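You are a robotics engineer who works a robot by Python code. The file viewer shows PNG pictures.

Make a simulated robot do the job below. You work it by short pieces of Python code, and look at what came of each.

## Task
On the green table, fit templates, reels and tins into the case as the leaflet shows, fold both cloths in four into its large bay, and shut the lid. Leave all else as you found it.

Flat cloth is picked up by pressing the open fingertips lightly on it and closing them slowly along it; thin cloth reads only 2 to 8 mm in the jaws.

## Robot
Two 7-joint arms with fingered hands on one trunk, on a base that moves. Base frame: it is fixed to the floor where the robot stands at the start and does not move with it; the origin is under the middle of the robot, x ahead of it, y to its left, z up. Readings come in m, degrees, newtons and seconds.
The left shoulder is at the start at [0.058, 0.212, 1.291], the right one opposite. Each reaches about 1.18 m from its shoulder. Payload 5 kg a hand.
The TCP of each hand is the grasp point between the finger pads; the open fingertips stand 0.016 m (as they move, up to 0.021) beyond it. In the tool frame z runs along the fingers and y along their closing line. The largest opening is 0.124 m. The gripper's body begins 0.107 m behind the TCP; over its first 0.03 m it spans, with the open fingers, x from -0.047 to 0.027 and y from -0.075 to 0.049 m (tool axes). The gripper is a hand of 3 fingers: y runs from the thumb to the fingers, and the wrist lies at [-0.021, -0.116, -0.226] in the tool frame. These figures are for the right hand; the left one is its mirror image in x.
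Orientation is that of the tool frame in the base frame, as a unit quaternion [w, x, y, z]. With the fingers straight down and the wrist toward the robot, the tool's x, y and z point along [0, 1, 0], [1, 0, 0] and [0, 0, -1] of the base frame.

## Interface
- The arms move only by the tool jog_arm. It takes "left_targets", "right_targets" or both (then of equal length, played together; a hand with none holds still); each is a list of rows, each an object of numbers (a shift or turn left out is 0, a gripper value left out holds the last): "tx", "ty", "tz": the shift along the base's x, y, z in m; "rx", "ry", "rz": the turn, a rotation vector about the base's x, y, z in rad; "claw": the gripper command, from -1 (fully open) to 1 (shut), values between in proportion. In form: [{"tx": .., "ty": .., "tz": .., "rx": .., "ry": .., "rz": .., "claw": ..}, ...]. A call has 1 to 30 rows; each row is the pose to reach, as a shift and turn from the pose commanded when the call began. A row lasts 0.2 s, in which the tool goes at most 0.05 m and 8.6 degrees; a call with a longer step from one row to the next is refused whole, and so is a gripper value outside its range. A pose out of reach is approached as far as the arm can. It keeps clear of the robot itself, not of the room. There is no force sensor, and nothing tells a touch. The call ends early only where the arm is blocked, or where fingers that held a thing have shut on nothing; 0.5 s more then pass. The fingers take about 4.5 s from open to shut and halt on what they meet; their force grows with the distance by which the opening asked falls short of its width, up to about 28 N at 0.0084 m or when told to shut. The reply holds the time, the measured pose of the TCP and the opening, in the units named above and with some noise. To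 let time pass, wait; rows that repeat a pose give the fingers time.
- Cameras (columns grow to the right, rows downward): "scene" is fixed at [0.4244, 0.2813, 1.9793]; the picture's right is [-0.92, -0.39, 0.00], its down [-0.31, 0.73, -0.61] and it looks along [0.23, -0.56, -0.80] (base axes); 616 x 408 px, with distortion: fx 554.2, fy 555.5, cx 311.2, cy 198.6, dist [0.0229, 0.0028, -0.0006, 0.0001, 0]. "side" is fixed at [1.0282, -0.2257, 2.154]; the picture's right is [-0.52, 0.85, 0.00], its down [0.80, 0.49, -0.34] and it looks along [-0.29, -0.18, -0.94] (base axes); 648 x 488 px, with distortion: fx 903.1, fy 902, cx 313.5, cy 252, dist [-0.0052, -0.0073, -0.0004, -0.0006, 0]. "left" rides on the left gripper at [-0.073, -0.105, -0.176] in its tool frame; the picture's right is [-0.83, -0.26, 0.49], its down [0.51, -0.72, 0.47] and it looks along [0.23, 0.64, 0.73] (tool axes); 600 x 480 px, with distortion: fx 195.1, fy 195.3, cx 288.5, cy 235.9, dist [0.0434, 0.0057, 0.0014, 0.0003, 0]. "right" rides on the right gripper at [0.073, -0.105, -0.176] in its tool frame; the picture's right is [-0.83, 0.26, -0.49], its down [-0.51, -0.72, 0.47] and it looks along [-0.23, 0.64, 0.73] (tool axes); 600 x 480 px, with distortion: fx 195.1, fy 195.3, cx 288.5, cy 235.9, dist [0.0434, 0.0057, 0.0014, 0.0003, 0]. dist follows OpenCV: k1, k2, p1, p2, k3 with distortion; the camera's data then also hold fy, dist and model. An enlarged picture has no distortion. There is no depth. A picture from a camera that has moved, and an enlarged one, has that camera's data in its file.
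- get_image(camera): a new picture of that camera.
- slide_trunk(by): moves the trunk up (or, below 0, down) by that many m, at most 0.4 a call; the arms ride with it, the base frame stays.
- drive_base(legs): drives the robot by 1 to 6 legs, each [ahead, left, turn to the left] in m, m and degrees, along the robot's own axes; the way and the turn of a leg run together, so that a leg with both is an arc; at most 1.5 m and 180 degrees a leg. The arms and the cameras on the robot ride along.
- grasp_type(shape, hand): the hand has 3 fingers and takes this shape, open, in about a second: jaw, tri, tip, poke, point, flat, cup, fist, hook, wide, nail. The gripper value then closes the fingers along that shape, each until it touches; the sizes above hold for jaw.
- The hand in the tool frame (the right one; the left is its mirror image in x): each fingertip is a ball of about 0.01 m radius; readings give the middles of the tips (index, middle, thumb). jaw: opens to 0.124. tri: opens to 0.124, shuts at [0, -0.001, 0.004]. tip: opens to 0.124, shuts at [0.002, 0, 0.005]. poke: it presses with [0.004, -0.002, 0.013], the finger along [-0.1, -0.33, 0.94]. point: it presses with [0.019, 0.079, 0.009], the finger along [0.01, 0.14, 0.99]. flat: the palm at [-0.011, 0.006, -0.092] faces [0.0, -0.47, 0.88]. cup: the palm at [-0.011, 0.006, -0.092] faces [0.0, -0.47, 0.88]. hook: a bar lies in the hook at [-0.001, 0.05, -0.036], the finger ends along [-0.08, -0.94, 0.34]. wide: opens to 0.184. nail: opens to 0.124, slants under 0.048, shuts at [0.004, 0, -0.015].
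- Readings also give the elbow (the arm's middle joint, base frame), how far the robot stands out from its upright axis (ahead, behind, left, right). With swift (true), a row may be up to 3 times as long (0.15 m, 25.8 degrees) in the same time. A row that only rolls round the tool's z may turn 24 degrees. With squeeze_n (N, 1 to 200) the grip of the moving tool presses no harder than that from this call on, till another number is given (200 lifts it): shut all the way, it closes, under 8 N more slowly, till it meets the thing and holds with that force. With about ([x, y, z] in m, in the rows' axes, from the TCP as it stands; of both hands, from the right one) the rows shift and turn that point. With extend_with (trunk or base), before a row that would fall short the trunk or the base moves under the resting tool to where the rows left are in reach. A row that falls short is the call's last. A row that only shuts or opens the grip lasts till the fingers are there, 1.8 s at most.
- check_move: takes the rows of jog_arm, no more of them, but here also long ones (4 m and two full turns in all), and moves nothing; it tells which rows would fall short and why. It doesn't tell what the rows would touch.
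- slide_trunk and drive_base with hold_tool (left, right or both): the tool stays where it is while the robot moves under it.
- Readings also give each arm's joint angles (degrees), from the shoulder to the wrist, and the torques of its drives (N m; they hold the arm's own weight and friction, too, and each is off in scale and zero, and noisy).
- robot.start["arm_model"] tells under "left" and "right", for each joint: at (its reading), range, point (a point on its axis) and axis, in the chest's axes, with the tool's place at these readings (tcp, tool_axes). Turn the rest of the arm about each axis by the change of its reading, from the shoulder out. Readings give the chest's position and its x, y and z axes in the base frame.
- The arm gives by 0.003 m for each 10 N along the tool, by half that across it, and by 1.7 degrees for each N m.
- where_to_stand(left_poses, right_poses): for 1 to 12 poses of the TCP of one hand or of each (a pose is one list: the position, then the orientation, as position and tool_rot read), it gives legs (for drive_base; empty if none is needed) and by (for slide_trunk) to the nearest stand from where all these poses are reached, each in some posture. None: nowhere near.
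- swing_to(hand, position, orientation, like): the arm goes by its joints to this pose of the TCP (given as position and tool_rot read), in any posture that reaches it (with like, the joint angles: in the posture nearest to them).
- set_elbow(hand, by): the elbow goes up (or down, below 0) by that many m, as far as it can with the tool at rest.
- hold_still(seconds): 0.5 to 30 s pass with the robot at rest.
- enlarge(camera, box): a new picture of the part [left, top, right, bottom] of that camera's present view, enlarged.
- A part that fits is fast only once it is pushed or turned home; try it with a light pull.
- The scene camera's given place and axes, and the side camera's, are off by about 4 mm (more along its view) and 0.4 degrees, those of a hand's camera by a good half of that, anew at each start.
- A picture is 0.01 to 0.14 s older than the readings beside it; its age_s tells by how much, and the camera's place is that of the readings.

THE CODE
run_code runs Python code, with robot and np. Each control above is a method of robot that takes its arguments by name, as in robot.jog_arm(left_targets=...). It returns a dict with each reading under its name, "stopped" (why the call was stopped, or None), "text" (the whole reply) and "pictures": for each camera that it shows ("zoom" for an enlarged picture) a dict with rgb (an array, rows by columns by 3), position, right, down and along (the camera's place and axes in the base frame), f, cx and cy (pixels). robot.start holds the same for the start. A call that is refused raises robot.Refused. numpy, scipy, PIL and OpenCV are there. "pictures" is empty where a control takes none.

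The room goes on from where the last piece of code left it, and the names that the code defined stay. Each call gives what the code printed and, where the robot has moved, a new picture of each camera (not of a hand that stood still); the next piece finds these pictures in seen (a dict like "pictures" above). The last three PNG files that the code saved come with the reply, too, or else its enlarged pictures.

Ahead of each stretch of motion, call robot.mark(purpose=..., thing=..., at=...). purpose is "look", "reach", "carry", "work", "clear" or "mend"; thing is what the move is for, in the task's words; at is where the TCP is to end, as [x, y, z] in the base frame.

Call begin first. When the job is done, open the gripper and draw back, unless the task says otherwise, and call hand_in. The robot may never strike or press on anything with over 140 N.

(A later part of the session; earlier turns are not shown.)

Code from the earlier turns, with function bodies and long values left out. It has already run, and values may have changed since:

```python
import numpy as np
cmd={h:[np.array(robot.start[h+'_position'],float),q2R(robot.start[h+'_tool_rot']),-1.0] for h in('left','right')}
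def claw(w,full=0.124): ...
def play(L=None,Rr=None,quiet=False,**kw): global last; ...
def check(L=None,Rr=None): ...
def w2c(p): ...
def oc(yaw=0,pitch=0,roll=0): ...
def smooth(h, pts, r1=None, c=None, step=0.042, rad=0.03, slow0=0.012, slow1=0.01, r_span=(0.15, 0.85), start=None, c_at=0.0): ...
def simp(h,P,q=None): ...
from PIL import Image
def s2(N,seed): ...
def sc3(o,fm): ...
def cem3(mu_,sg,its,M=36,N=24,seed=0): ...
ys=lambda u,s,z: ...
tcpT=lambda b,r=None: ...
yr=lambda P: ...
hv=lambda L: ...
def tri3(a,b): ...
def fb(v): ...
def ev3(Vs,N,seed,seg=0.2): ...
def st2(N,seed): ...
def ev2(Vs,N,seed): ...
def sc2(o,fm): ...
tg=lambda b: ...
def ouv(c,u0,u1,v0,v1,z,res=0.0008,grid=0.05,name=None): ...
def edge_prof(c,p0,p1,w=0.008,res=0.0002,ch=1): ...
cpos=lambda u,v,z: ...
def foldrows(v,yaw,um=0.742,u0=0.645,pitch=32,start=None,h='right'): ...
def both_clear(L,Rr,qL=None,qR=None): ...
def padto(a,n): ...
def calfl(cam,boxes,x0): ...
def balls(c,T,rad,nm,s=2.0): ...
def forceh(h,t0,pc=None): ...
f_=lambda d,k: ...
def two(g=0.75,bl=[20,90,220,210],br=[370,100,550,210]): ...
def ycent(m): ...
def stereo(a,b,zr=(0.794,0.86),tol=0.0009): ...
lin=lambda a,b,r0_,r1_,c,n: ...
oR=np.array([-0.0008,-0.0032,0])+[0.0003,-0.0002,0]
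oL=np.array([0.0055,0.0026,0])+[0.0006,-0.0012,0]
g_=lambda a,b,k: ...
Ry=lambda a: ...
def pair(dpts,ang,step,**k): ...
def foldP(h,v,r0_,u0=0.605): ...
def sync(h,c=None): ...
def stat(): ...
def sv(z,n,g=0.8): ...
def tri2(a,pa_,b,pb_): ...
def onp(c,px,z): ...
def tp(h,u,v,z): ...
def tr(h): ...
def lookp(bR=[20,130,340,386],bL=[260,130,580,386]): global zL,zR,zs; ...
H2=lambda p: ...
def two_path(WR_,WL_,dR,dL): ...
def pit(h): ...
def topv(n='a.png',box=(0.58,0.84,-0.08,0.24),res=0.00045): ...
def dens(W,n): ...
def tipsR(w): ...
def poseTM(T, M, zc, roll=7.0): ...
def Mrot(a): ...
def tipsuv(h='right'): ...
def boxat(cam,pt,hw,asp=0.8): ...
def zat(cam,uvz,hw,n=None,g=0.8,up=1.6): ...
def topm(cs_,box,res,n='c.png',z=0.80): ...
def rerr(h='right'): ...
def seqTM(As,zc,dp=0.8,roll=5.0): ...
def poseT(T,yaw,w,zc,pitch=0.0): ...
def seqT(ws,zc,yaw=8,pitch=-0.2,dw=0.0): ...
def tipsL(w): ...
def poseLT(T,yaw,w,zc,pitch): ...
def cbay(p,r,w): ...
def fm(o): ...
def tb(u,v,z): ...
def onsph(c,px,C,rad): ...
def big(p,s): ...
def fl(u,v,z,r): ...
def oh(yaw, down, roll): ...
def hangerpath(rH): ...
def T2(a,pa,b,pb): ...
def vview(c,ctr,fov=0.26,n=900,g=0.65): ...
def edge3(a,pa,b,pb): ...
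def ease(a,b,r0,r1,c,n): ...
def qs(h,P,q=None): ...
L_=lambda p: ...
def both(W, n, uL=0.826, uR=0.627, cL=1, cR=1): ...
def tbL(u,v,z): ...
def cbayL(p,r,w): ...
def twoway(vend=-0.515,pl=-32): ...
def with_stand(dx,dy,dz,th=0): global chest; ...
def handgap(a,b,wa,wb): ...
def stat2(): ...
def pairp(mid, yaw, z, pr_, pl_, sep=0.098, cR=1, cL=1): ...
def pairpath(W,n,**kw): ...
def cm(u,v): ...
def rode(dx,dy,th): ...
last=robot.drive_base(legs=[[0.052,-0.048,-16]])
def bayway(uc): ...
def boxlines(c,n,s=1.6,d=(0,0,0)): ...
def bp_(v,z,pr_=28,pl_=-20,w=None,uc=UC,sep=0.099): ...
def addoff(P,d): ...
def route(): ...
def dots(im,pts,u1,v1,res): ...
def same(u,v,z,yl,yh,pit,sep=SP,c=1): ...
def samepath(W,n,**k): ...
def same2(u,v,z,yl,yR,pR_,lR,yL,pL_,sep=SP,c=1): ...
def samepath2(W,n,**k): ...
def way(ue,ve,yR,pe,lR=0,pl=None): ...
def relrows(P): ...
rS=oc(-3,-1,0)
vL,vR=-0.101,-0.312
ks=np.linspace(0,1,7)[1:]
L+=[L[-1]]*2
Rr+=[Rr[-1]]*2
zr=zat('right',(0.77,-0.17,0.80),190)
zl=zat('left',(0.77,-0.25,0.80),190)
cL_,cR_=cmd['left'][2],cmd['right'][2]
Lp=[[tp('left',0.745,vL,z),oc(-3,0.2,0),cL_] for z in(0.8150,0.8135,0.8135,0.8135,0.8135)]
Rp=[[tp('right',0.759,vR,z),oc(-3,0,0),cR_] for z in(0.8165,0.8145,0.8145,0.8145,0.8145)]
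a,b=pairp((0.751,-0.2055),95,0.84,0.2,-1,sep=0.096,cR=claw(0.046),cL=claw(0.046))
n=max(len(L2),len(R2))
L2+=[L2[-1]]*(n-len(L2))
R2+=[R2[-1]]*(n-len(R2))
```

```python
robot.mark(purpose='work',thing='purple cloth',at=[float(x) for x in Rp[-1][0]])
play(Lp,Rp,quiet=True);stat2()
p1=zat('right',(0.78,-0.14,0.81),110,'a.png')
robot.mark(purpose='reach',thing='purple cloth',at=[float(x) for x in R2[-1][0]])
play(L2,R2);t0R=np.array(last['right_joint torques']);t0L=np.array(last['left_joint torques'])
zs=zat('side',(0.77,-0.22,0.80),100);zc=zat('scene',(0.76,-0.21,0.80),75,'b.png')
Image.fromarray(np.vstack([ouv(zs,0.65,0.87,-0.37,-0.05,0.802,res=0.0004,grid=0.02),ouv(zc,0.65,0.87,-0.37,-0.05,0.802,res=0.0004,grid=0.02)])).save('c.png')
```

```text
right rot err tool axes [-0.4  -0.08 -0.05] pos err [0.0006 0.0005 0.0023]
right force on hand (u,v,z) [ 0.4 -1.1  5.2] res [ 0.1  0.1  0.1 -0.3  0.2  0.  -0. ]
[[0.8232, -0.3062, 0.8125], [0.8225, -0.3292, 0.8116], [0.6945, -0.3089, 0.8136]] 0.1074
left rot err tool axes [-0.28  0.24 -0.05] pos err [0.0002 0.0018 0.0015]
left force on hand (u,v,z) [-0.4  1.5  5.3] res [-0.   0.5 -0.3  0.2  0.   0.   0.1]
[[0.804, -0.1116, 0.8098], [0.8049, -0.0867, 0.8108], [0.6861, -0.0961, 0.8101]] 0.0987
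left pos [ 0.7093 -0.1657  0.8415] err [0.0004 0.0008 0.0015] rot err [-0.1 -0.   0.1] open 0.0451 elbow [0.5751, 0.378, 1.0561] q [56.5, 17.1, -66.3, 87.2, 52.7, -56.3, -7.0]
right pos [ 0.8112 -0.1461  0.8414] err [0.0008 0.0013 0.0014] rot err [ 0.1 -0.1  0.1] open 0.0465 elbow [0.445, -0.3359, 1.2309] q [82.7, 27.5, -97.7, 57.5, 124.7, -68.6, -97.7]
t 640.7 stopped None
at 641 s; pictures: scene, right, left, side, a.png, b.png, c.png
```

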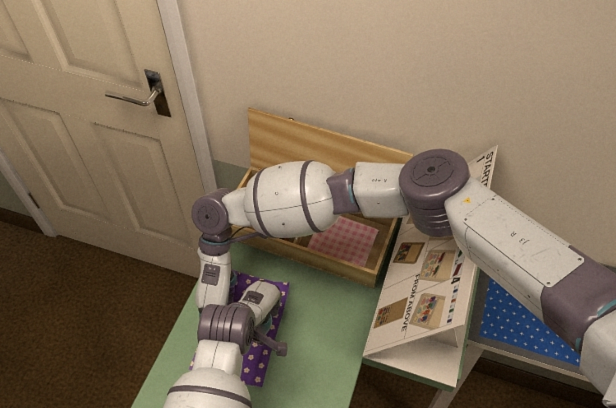

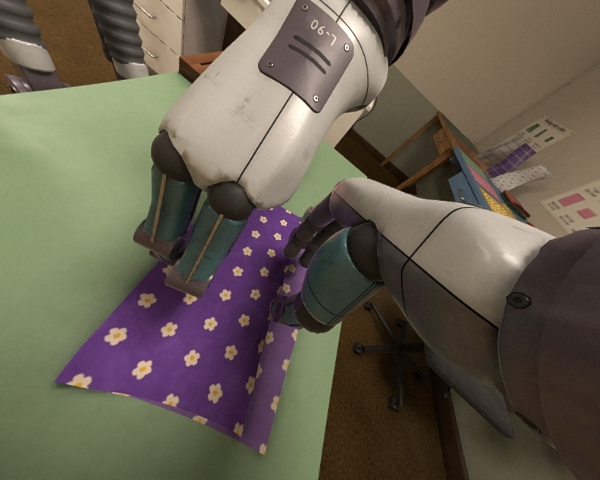

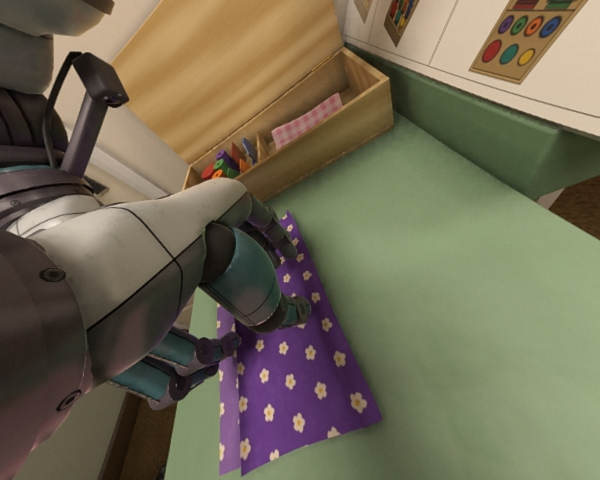

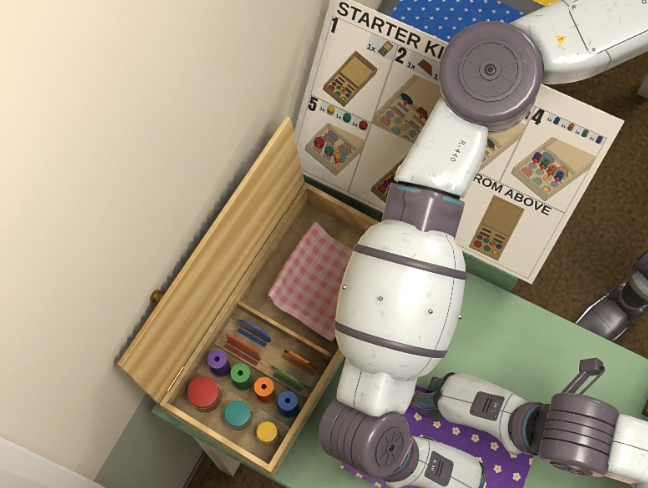

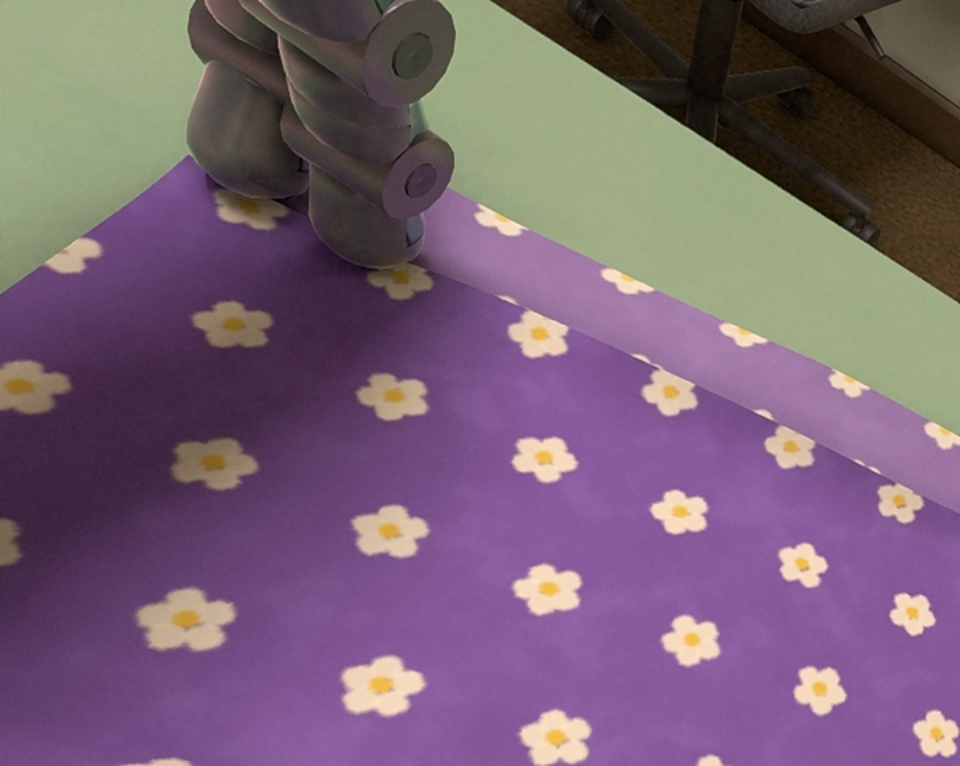

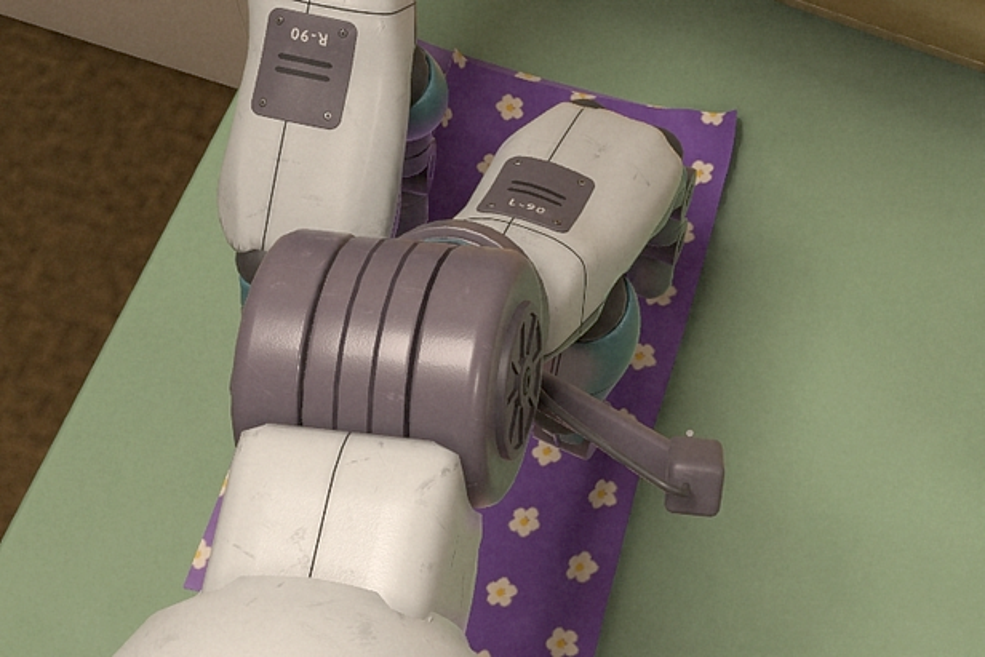

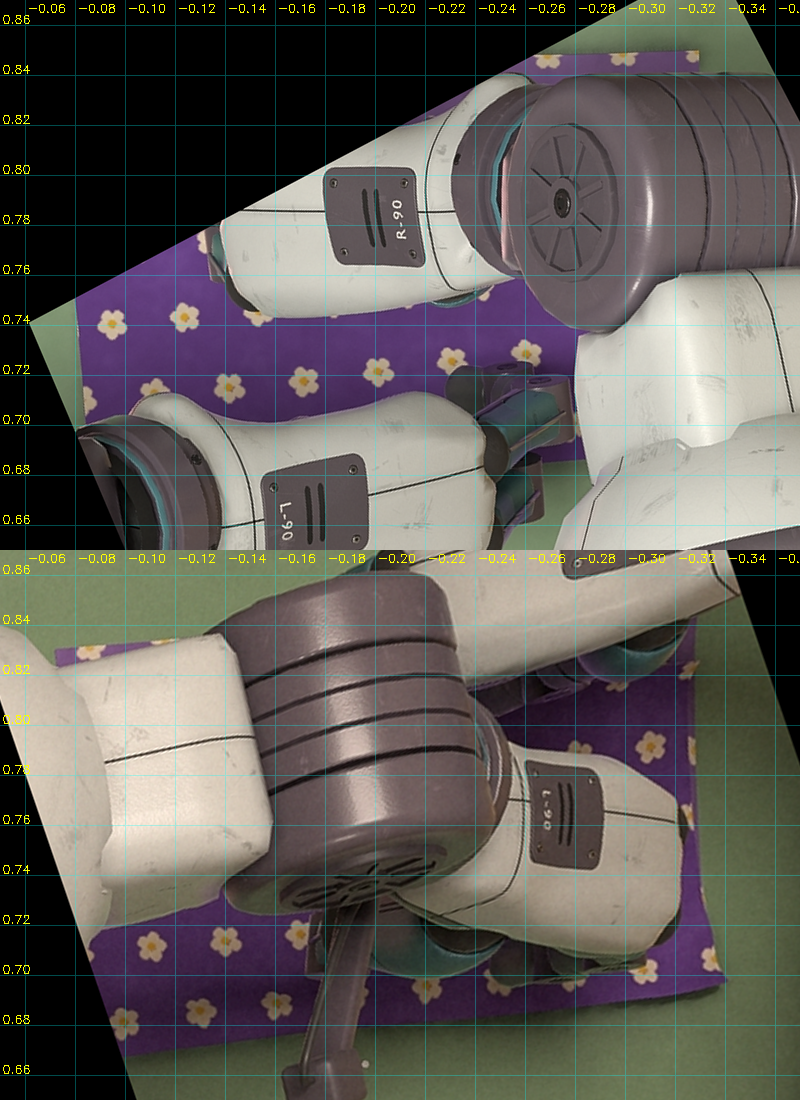

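```python
zr=zat('right',(0.76,-0.29,0.80),130,'b.png');zl=zat('left',(0.75,-0.11,0.80),130,'c.png')
a=ouv(zr,0.65,0.87,-0.37,-0.16,0.801,res=0.0003,grid=0.02);b=ouv(zl,0.65,0.87,-0.26,-0.05,0.801,res=0.0003,grid=0.02)
for im,v1 in((a,-0.16),(b,-0.05)):
    dots(im,tipsuv('right'),0.87,v1,0.0003);dots(im,tipsuv('left'),0.87,v1,0.0003)
Image.fromarray(np.hstack([b,a])).save('a.png');print(tipsuv('left').round(4),tipsuv('right').round(4))
```

```text
[[ 0.6968 -0.2427  0.838 ]
 [ 0.7211 -0.2395  0.8368]
 [ 0.7011 -0.176   0.8367]] [[ 0.7881 -0.1681  0.8361]
 [ 0.8118 -0.1663  0.8369]
 [ 0.8025 -0.2346  0.8392]]
at 641 s; pictures: b.png, c.png, a.png
```

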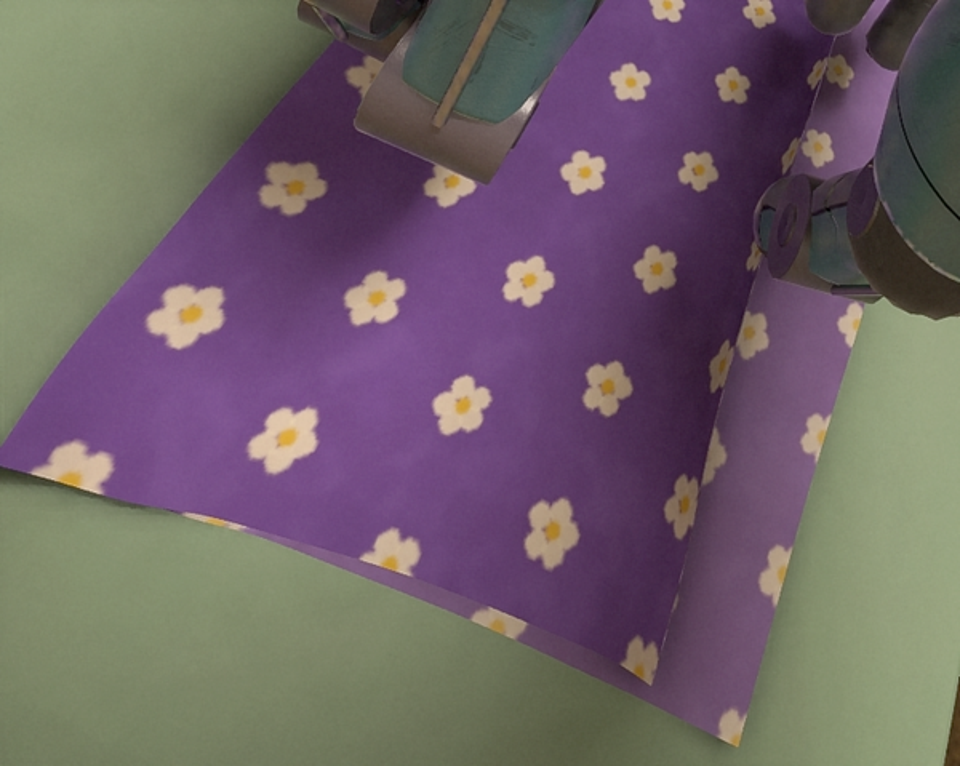

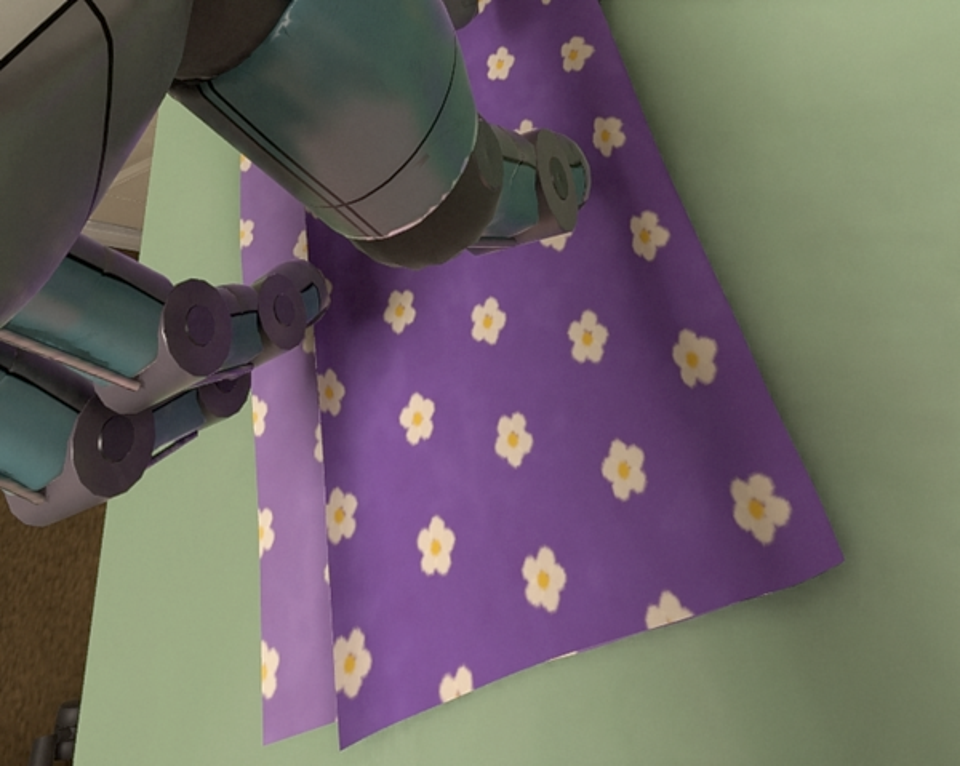

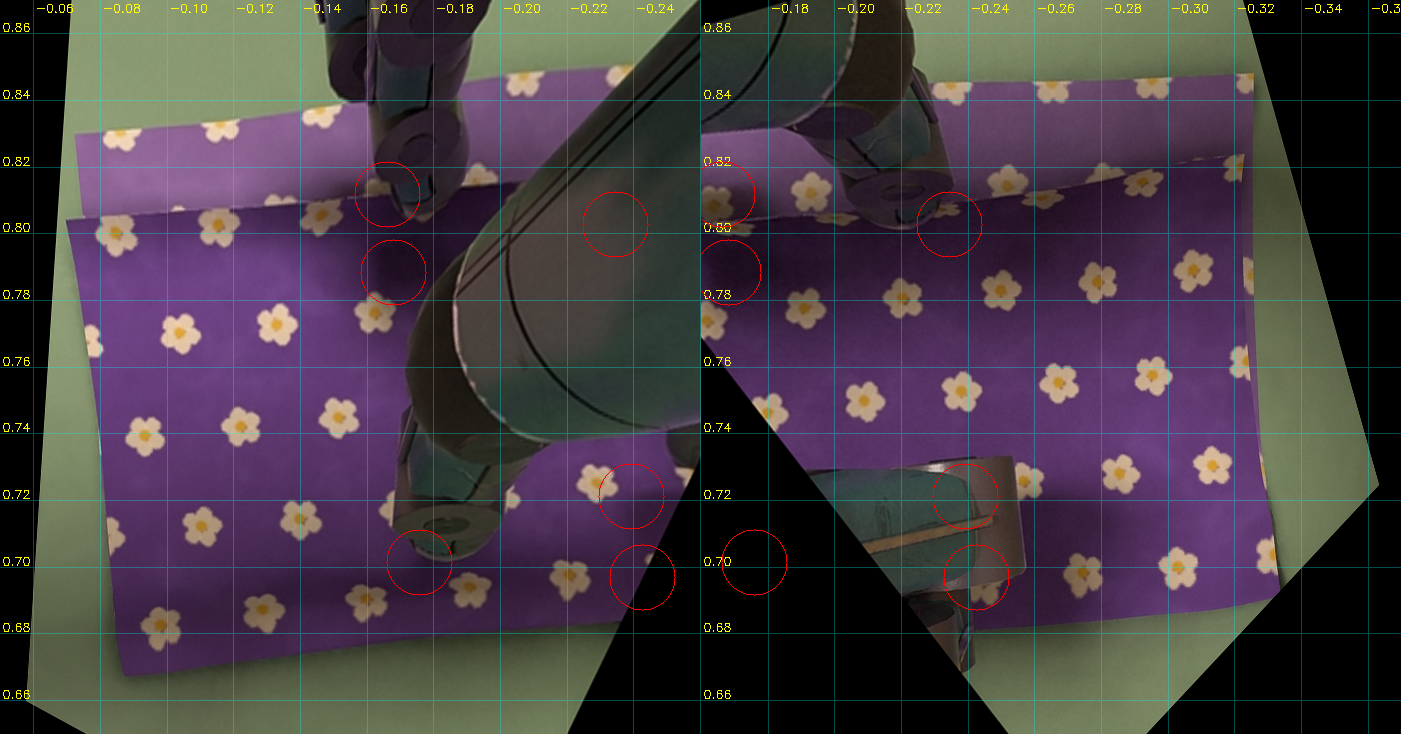

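```python
MID=(0.7445,-0.2036);YW=96;SEP=0.092;c46=claw(0.046)
def pp(zl,zr,w,pr_=-0.6,pl_=-0.5):
    c=1 if w is None else claw(w)
    return pairp(MID,YW,zl,pr_,pl_,sep=SEP,cR=c,cL=c)[0],pairp(MID,YW,zr,pr_,pl_,sep=SEP,cR=c,cL=c)[1]
o=[pp(z,z+0.0015,0.046) for z in(0.831,0.823,0.818,0.8145)];L=[x[0] for x in o];Rr=[x[1] for x in o]
print(handgap(L[-1],Rr[-1],0.046,0.046))
robot.mark(purpose='reach',thing='purple cloth',at=[float(x) for x in Rr[-1][0]])
play(L,Rr);stat2()
zat('right',(0.745,-0.225,0.81),90,'a.png');zat('left',(0.745,-0.175,0.81),90,'b.png');
```

```text
0.01960255319873787
left pos [ 0.7046 -0.1639  0.8167] err [0.0002 0.0016 0.0022] rot err [ 0.3 -0.3 -0.1] open 0.0451 elbow [0.567, 0.3751, 1.047] q [55.1, 16.6, -67.0, 85.8, 50.7, -55.3, -6.5]
right pos [ 0.8018 -0.1441  0.8175] err [0.0001 0.0013 0.0015] rot err [-0.   0.1 -0.2] open 0.0469 elbow [0.4421, -0.3322, 1.2151] q [80.4, 27.1, -96.9, 56.2, 124.4, -68.6, -99.7]
t 642.0 stopped None
right rot err tool axes [0.02 0.07 0.2 ] pos err [0.0001 0.0013 0.0015]
right force on hand (u,v,z) [0.6 0.  3. ] res [ 0.4  0.9 -0.2  1.3 -0.2  0.1  0.1]
[[0.7785, -0.1656, 0.8126], [0.8021, -0.1635, 0.8133], [0.7937, -0.232, 0.8149]] 0.0469
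left rot err tool axes [0.24 0.32 0.08] pos err [0.0002 0.0016 0.0022]
left force on hand (u,v,z) [ 0.7 -1.3  1.5] res [ 0.1  0.3 -1.   0.6 -0.2  0.   0.3]
[[0.6927, -0.2407, 0.8126], [0.7169, -0.237, 0.8116], [0.6961, -0.1739, 0.8125]] 0.0451
at 642 s; pictures: scene, right, left, side, a.png, b.png
```

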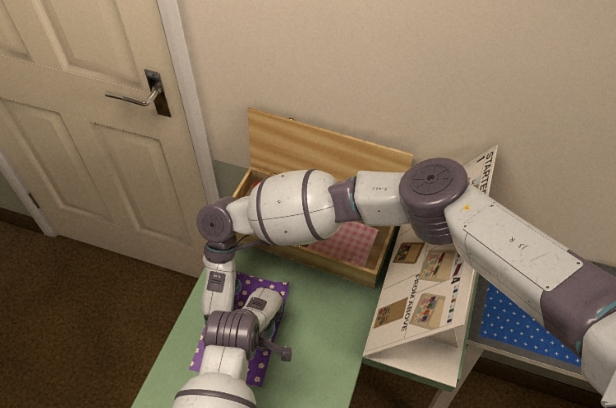

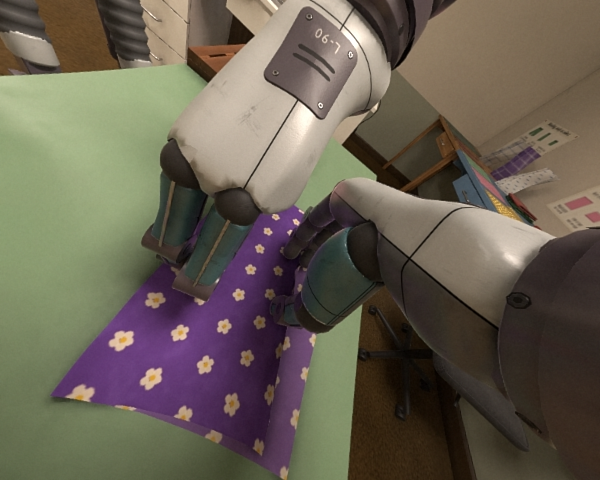

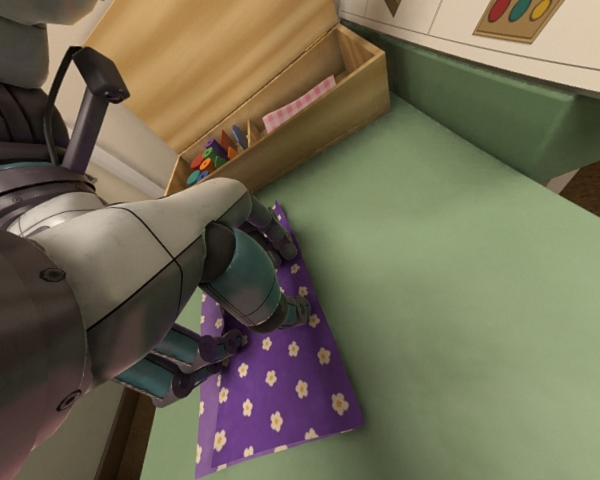

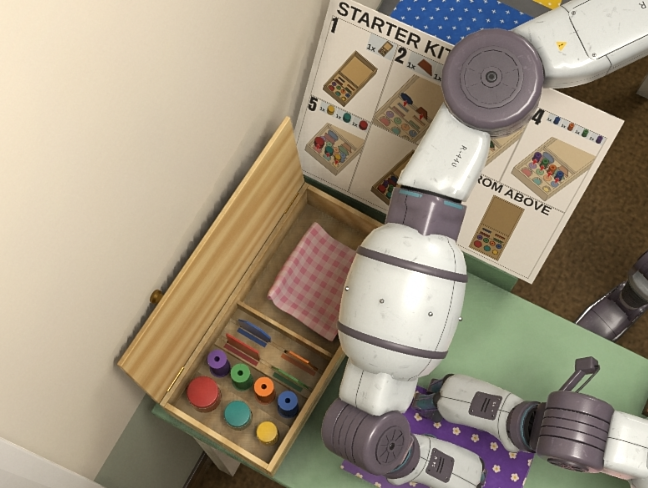

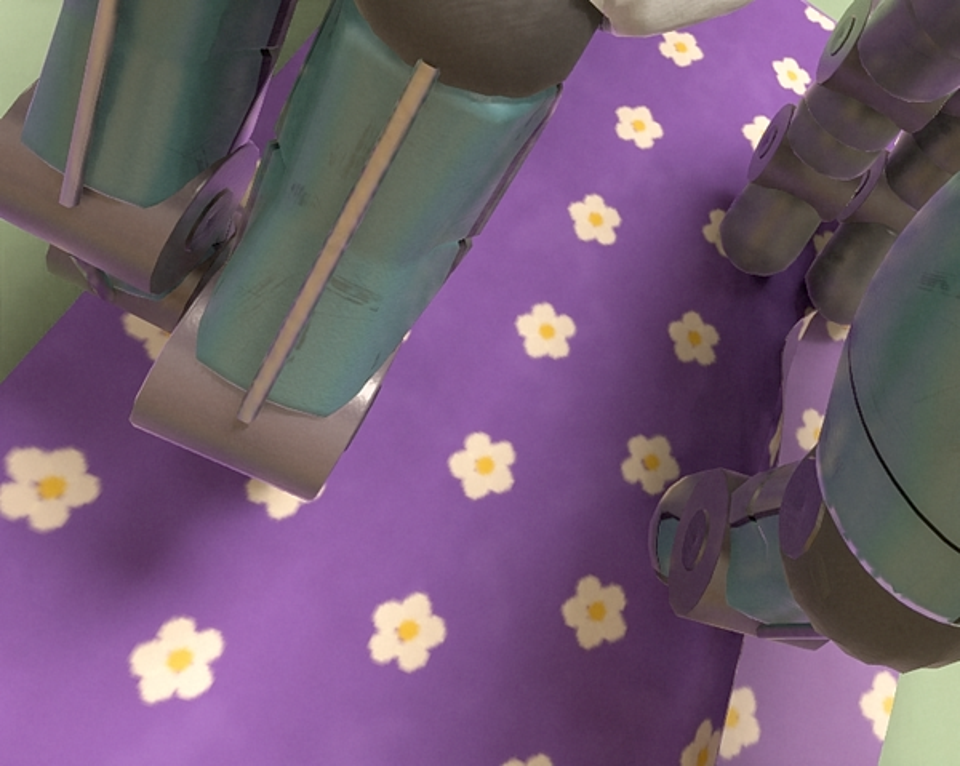

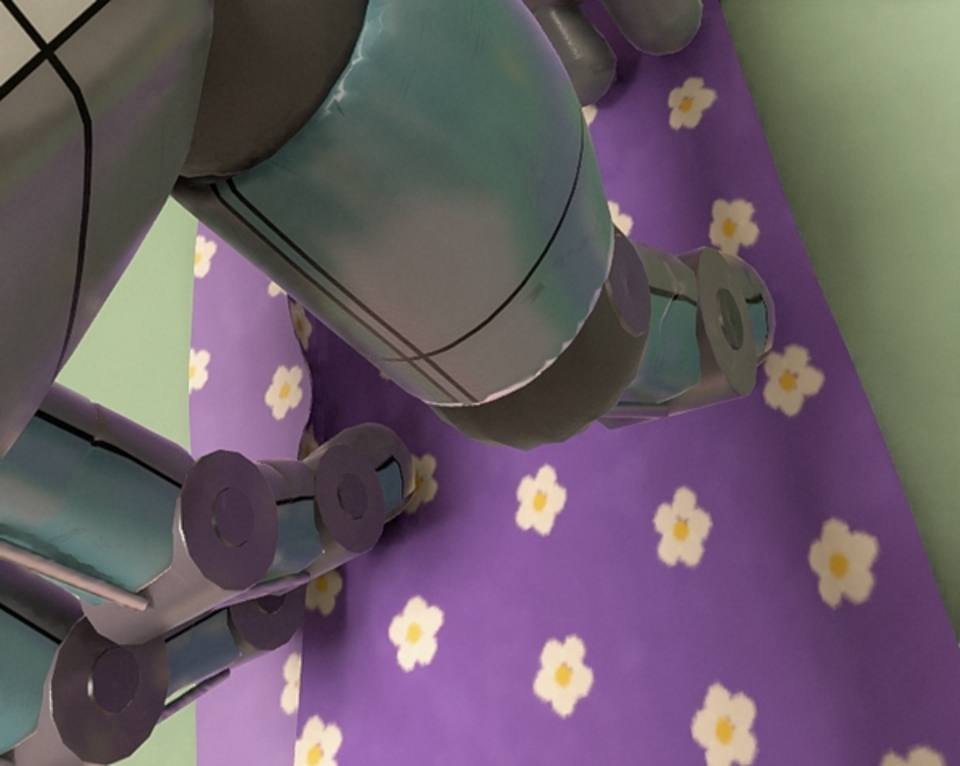

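```python
a,b=pp(0.8122,0.8135,0.046,-0.8,-0.5)
play([a],[b]);stat2()
zat('right',(0.785,-0.20,0.80),50,'a.png');zat('left',(0.705,-0.205,0.80),50,'b.png');
```

```text
left pos [ 0.7041 -0.1641  0.8164] err [-0.0003  0.0014  0.0042] rot err [ 0.3 -0.4 -0.1] open 0.0458 elbow [0.567, 0.3751, 1.047] q [55.1, 16.5, -67.0, 85.7, 50.6, -55.3, -6.5]
right pos [ 0.8014 -0.1436  0.8177] err [-0.0003  0.0018  0.0042] rot err [-0.2  0.  -0.1] open 0.0458 elbow [0.4421, -0.3322, 1.2151] q [80.4, 27.0, -96.8, 56.2, 124.3, -68.6, -99.7]
t 642.8 stopped None
right rot err tool axes [0.22 0.07 0.08] pos err [-0.0003  0.0018  0.0042]
right force on hand (u,v,z) [-0.2 -0.2  8.3] res [ 0.7  1.  -1.1  1.4 -0.1  0.2  0.1]
[[0.778, -0.1651, 0.8128], [0.8023, -0.1642, 0.8132], [0.7941, -0.2306, 0.8131]] 0.0458
left rot err tool axes [0.23 0.44 0.08] pos err [-0.0003  0.0014  0.0042]
left force on hand (u,v,z) [ 1.1 -1.6  4.3] res [ 0.4 -0.  -0.2 -0.2 -0.  -0.   0.4]
[[0.6922, -0.2408, 0.8123], [0.7164, -0.2372, 0.8114], [0.6947, -0.1741, 0.8124]] 0.0458
at 643 s; pictures: scene, side, a.png, b.png
```

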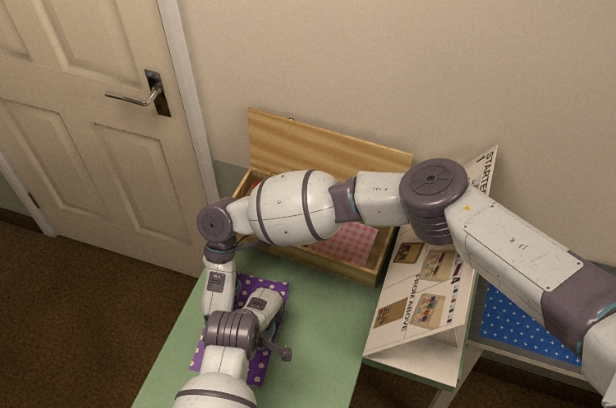

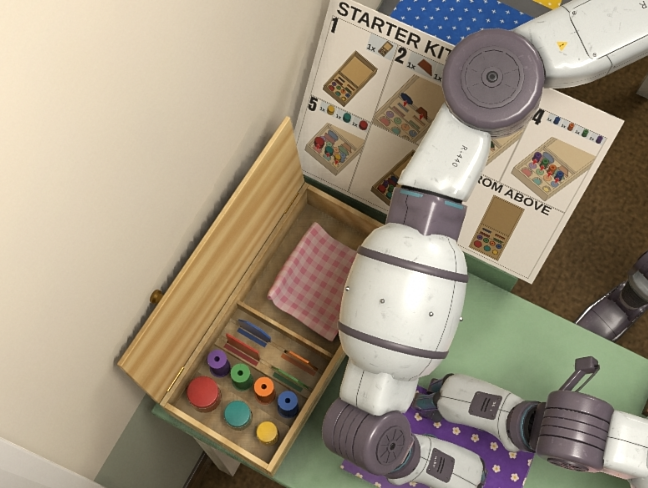

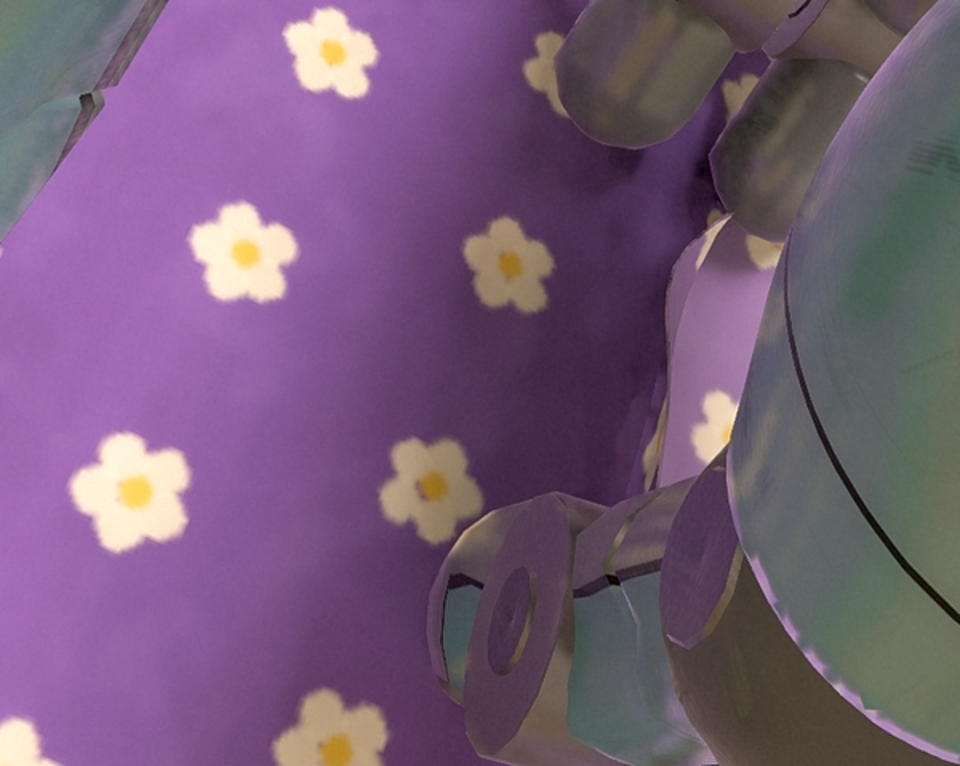

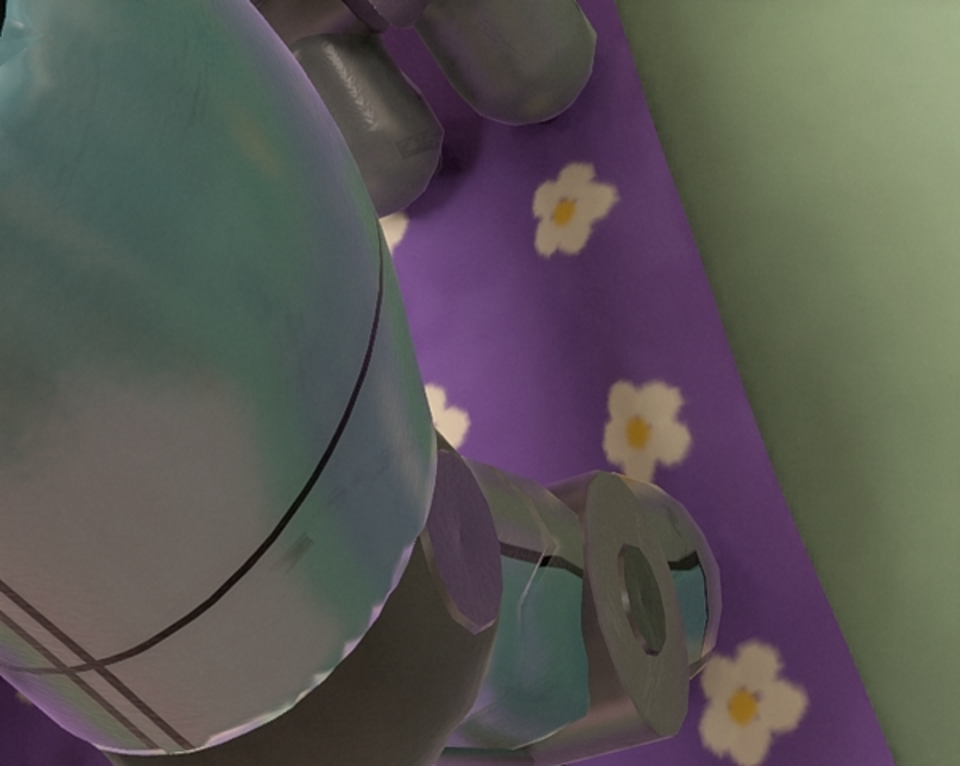

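```python
o=[pp(0.8118-0.0002*i,0.8137-0.0002*i,w,-0.4,-0.4) for i,w in enumerate([0.041,0.036,0.031])]
robot.mark(purpose='work',thing='purple cloth',at=[float(x) for x in o[-1][1][0]])
play([x[0] for x in o],[x[1] for x in o]);stat2()
zr=zat('right',(0.76,-0.27,0.80),150,'b.png');zl=zat('left',(0.75,-0.13,0.80),150,'c.png')
a=ouv(zr,0.65,0.87,-0.37,-0.16,0.801,res=0.0003,grid=0.02);b=ouv(zl,0.65,0.87,-0.26,-0.05,0.801,res=0.0003,grid=0.02)
for im,v1 in((a,-0.16),(b,-0.05)):
    dots(im,tipsuv('right'),0.87,v1,0.0003);dots(im,tipsuv('left'),0.87,v1,0.0003)
Image.fromarray(np.hstack([b,a])).save('a.png')
```

```text
left pos [ 0.7051 -0.165   0.8147] err [0.0007 0.0005 0.0033] rot err [-0.  -0.4 -0.1] open 0.0248 elbow [0.566, 0.3748, 1.0461] q [55.0, 16.6, -67.0, 85.7, 50.6, -54.9, -6.7]
right pos [ 0.8017 -0.1442  0.8158] err [0.     0.0012 0.0025] rot err [ 0.3  0.1 -0.2] open 0.0248 elbow [0.4421, -0.3321, 1.2141] q [80.3, 27.0, -96.8, 56.1, 124.4, -68.6, -99.8]
t 644.0 stopped None
right rot err tool axes [-0.29  0.06  0.2 ] pos err [0.     0.0012 0.0025]
right force on hand (u,v,z) [-0.1  0.8  1.8] res [ 0.4  0.4 -0.2  1.  -0.2  0.1  0. ]
[[0.7801, -0.1797, 0.8133], [0.8033, -0.176, 0.813], [0.791, -0.2095, 0.8142]] 0.0248
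left rot err tool axes [-0.09  0.42  0.08] pos err [0.0007 0.0005 0.0033]
left force on hand (u,v,z) [ 0.3 -1.7  2.9] res [ 0.  -0.3 -0.6  0.4 -0.2 -0.1  0.1]
[[0.6935, -0.2249, 0.8122], [0.7162, -0.2261, 0.8106], [0.6968, -0.194, 0.8131]] 0.0248
at 645 s; pictures: scene, right, left, side, b.png, c.png, a.png
```

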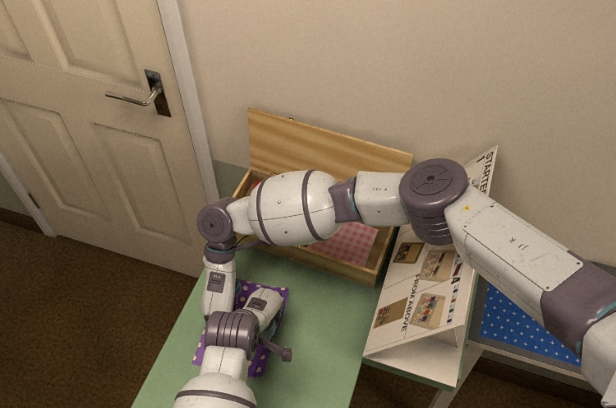

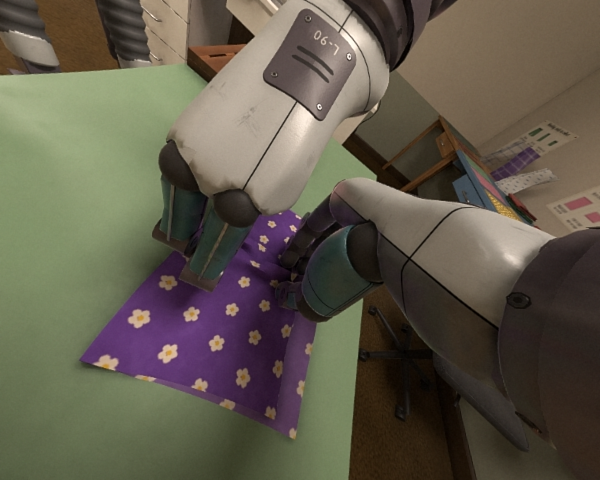

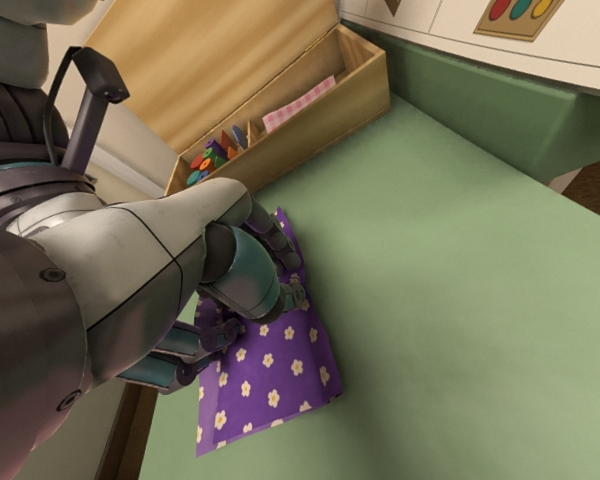

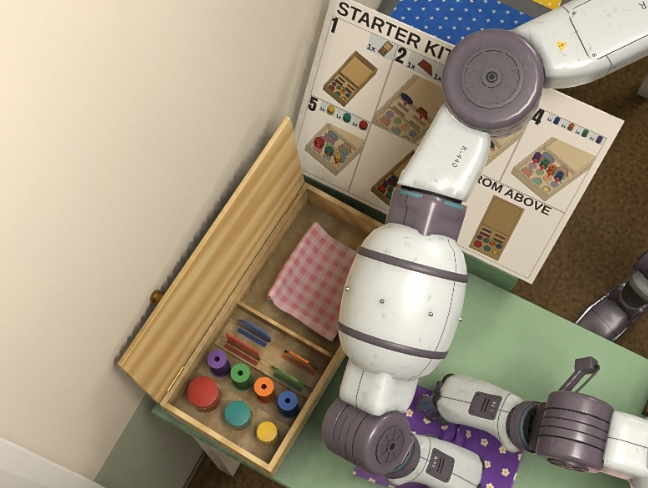

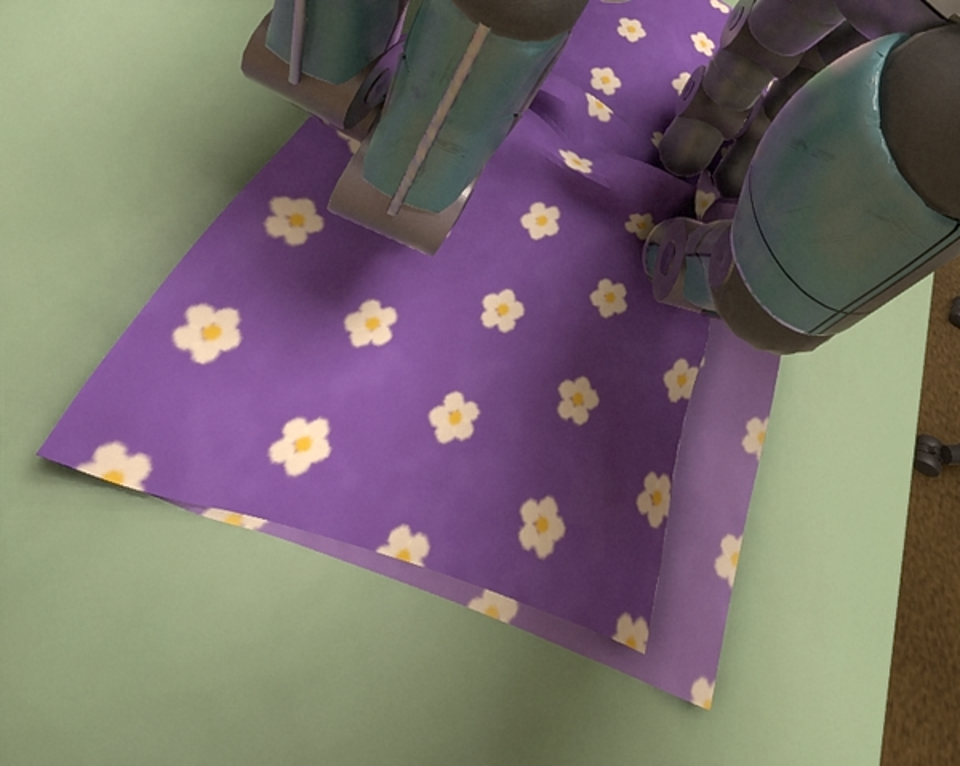

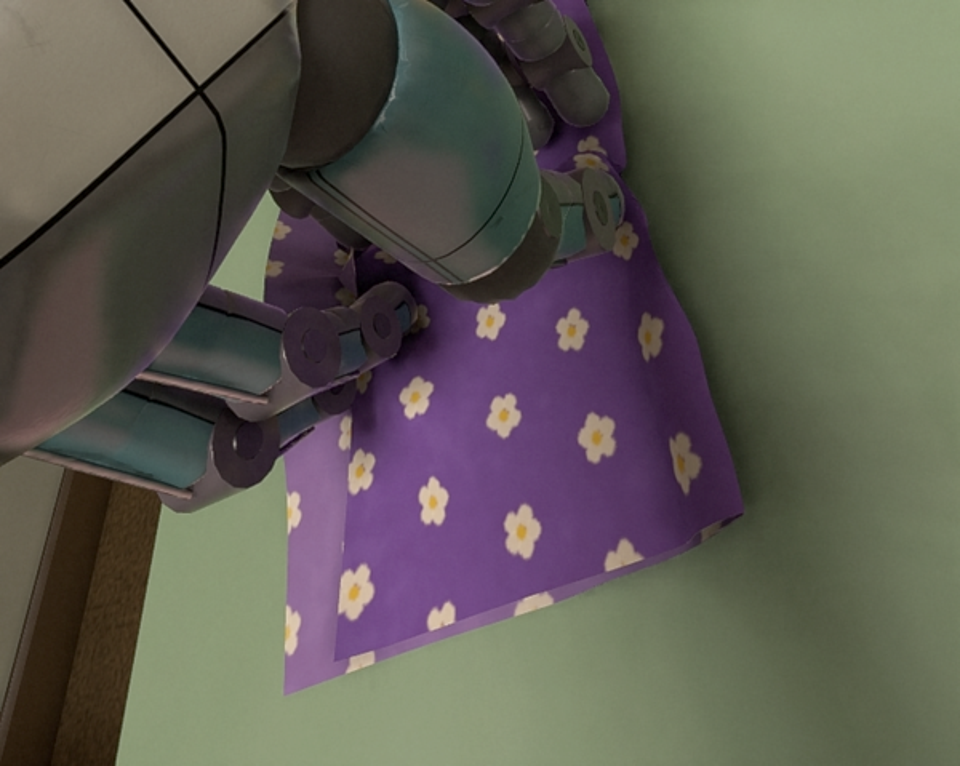

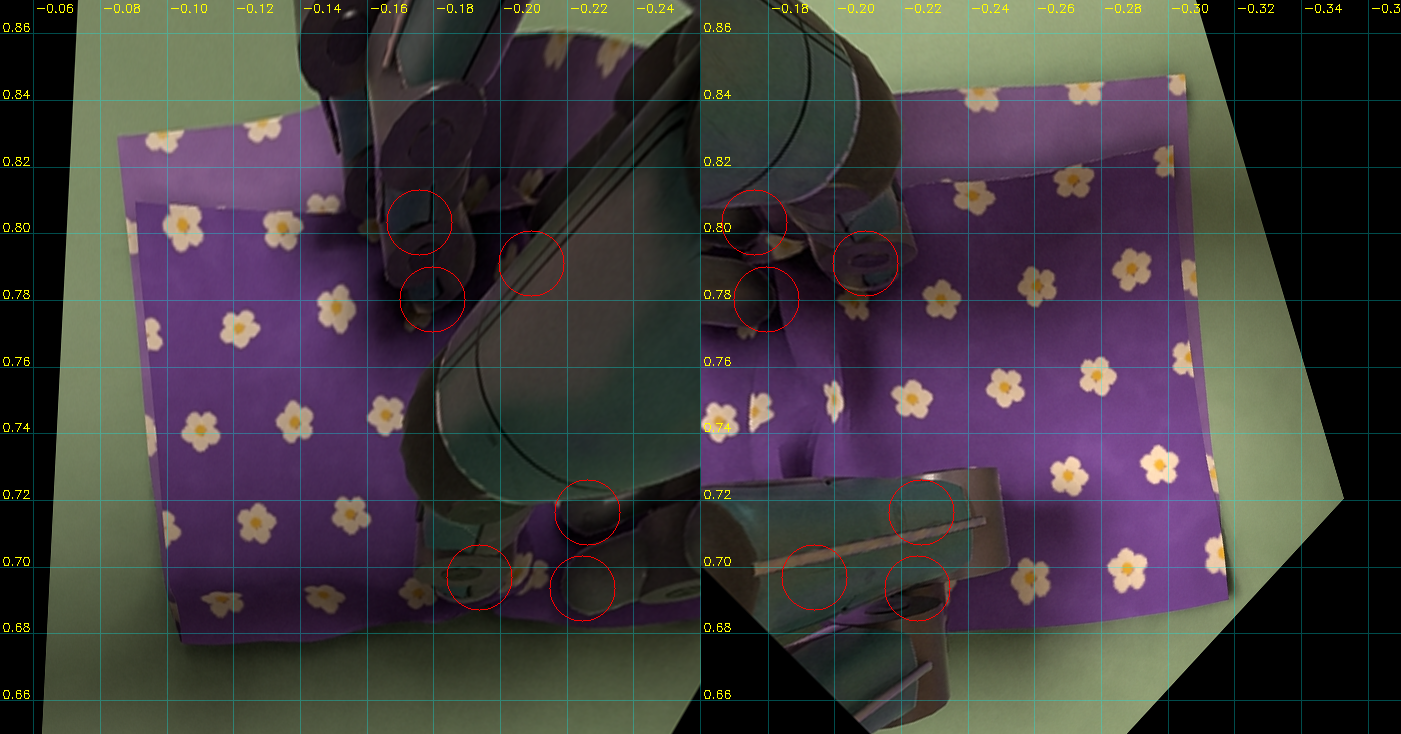

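```python
o=[pp(0.8106-0.0002*i,0.8122-0.0002*i,w,-0.6,-0.5) for i,w in enumerate([0.026,0.021,0.016])]+[pp(0.8102,0.8118,None,-0.6,-0.5)]
play([x[0] for x in o],[x[1] for x in o],squeeze_n=15);stat2()
zat('right',(0.755,-0.22,0.81),100,'a.png');zat('left',(0.745,-0.18,0.81),100,'b.png');
```

```text
left pos [ 0.7048 -0.1641  0.8144] err [0.0004 0.0014 0.0042] rot err [ 0.1 -0.4 -0.1] open 0.0126 elbow [0.566, 0.3748, 1.0461] q [55.0, 16.5, -67.0, 85.6, 50.6, -54.9, -6.7]
right pos [ 0.8016 -0.1438  0.816 ] err [-0.0001  0.0016  0.0042] rot err [ 0.1  0.1 -0.2] open 0.0115 elbow [0.4421, -0.331, 1.213] q [80.2, 26.9, -96.7, 55.9, 124.4, -68.7, -99.9]
t 646.2 stopped None
right rot err tool axes [-0.09  0.06  0.2 ] pos err [-0.0001  0.0016  0.0042]
right force on hand (u,v,z) [-0.8  1.2  6.5] res [ 0.4  0.4 -0.1  0.9 -0.2  0.1  0. ]
[[0.7793, -0.1875, 0.8131], [0.8045, -0.1825, 0.8135], [0.7905, -0.204, 0.815]] 0.0115
left rot err tool axes [0.01 0.42 0.08] pos err [0.0004 0.0014 0.0042]
left force on hand (u,v,z) [-1.   0.2  5.7] res [ 0.4 -0.4 -0.5  0.1 -0.1 -0.1  0.1]
[[0.6924, -0.2176, 0.8115], [0.7151, -0.2186, 0.8114], [0.6985, -0.1982, 0.8141]] 0.0126
at 647 s; pictures: scene, right, left, side, a.png, b.png
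```

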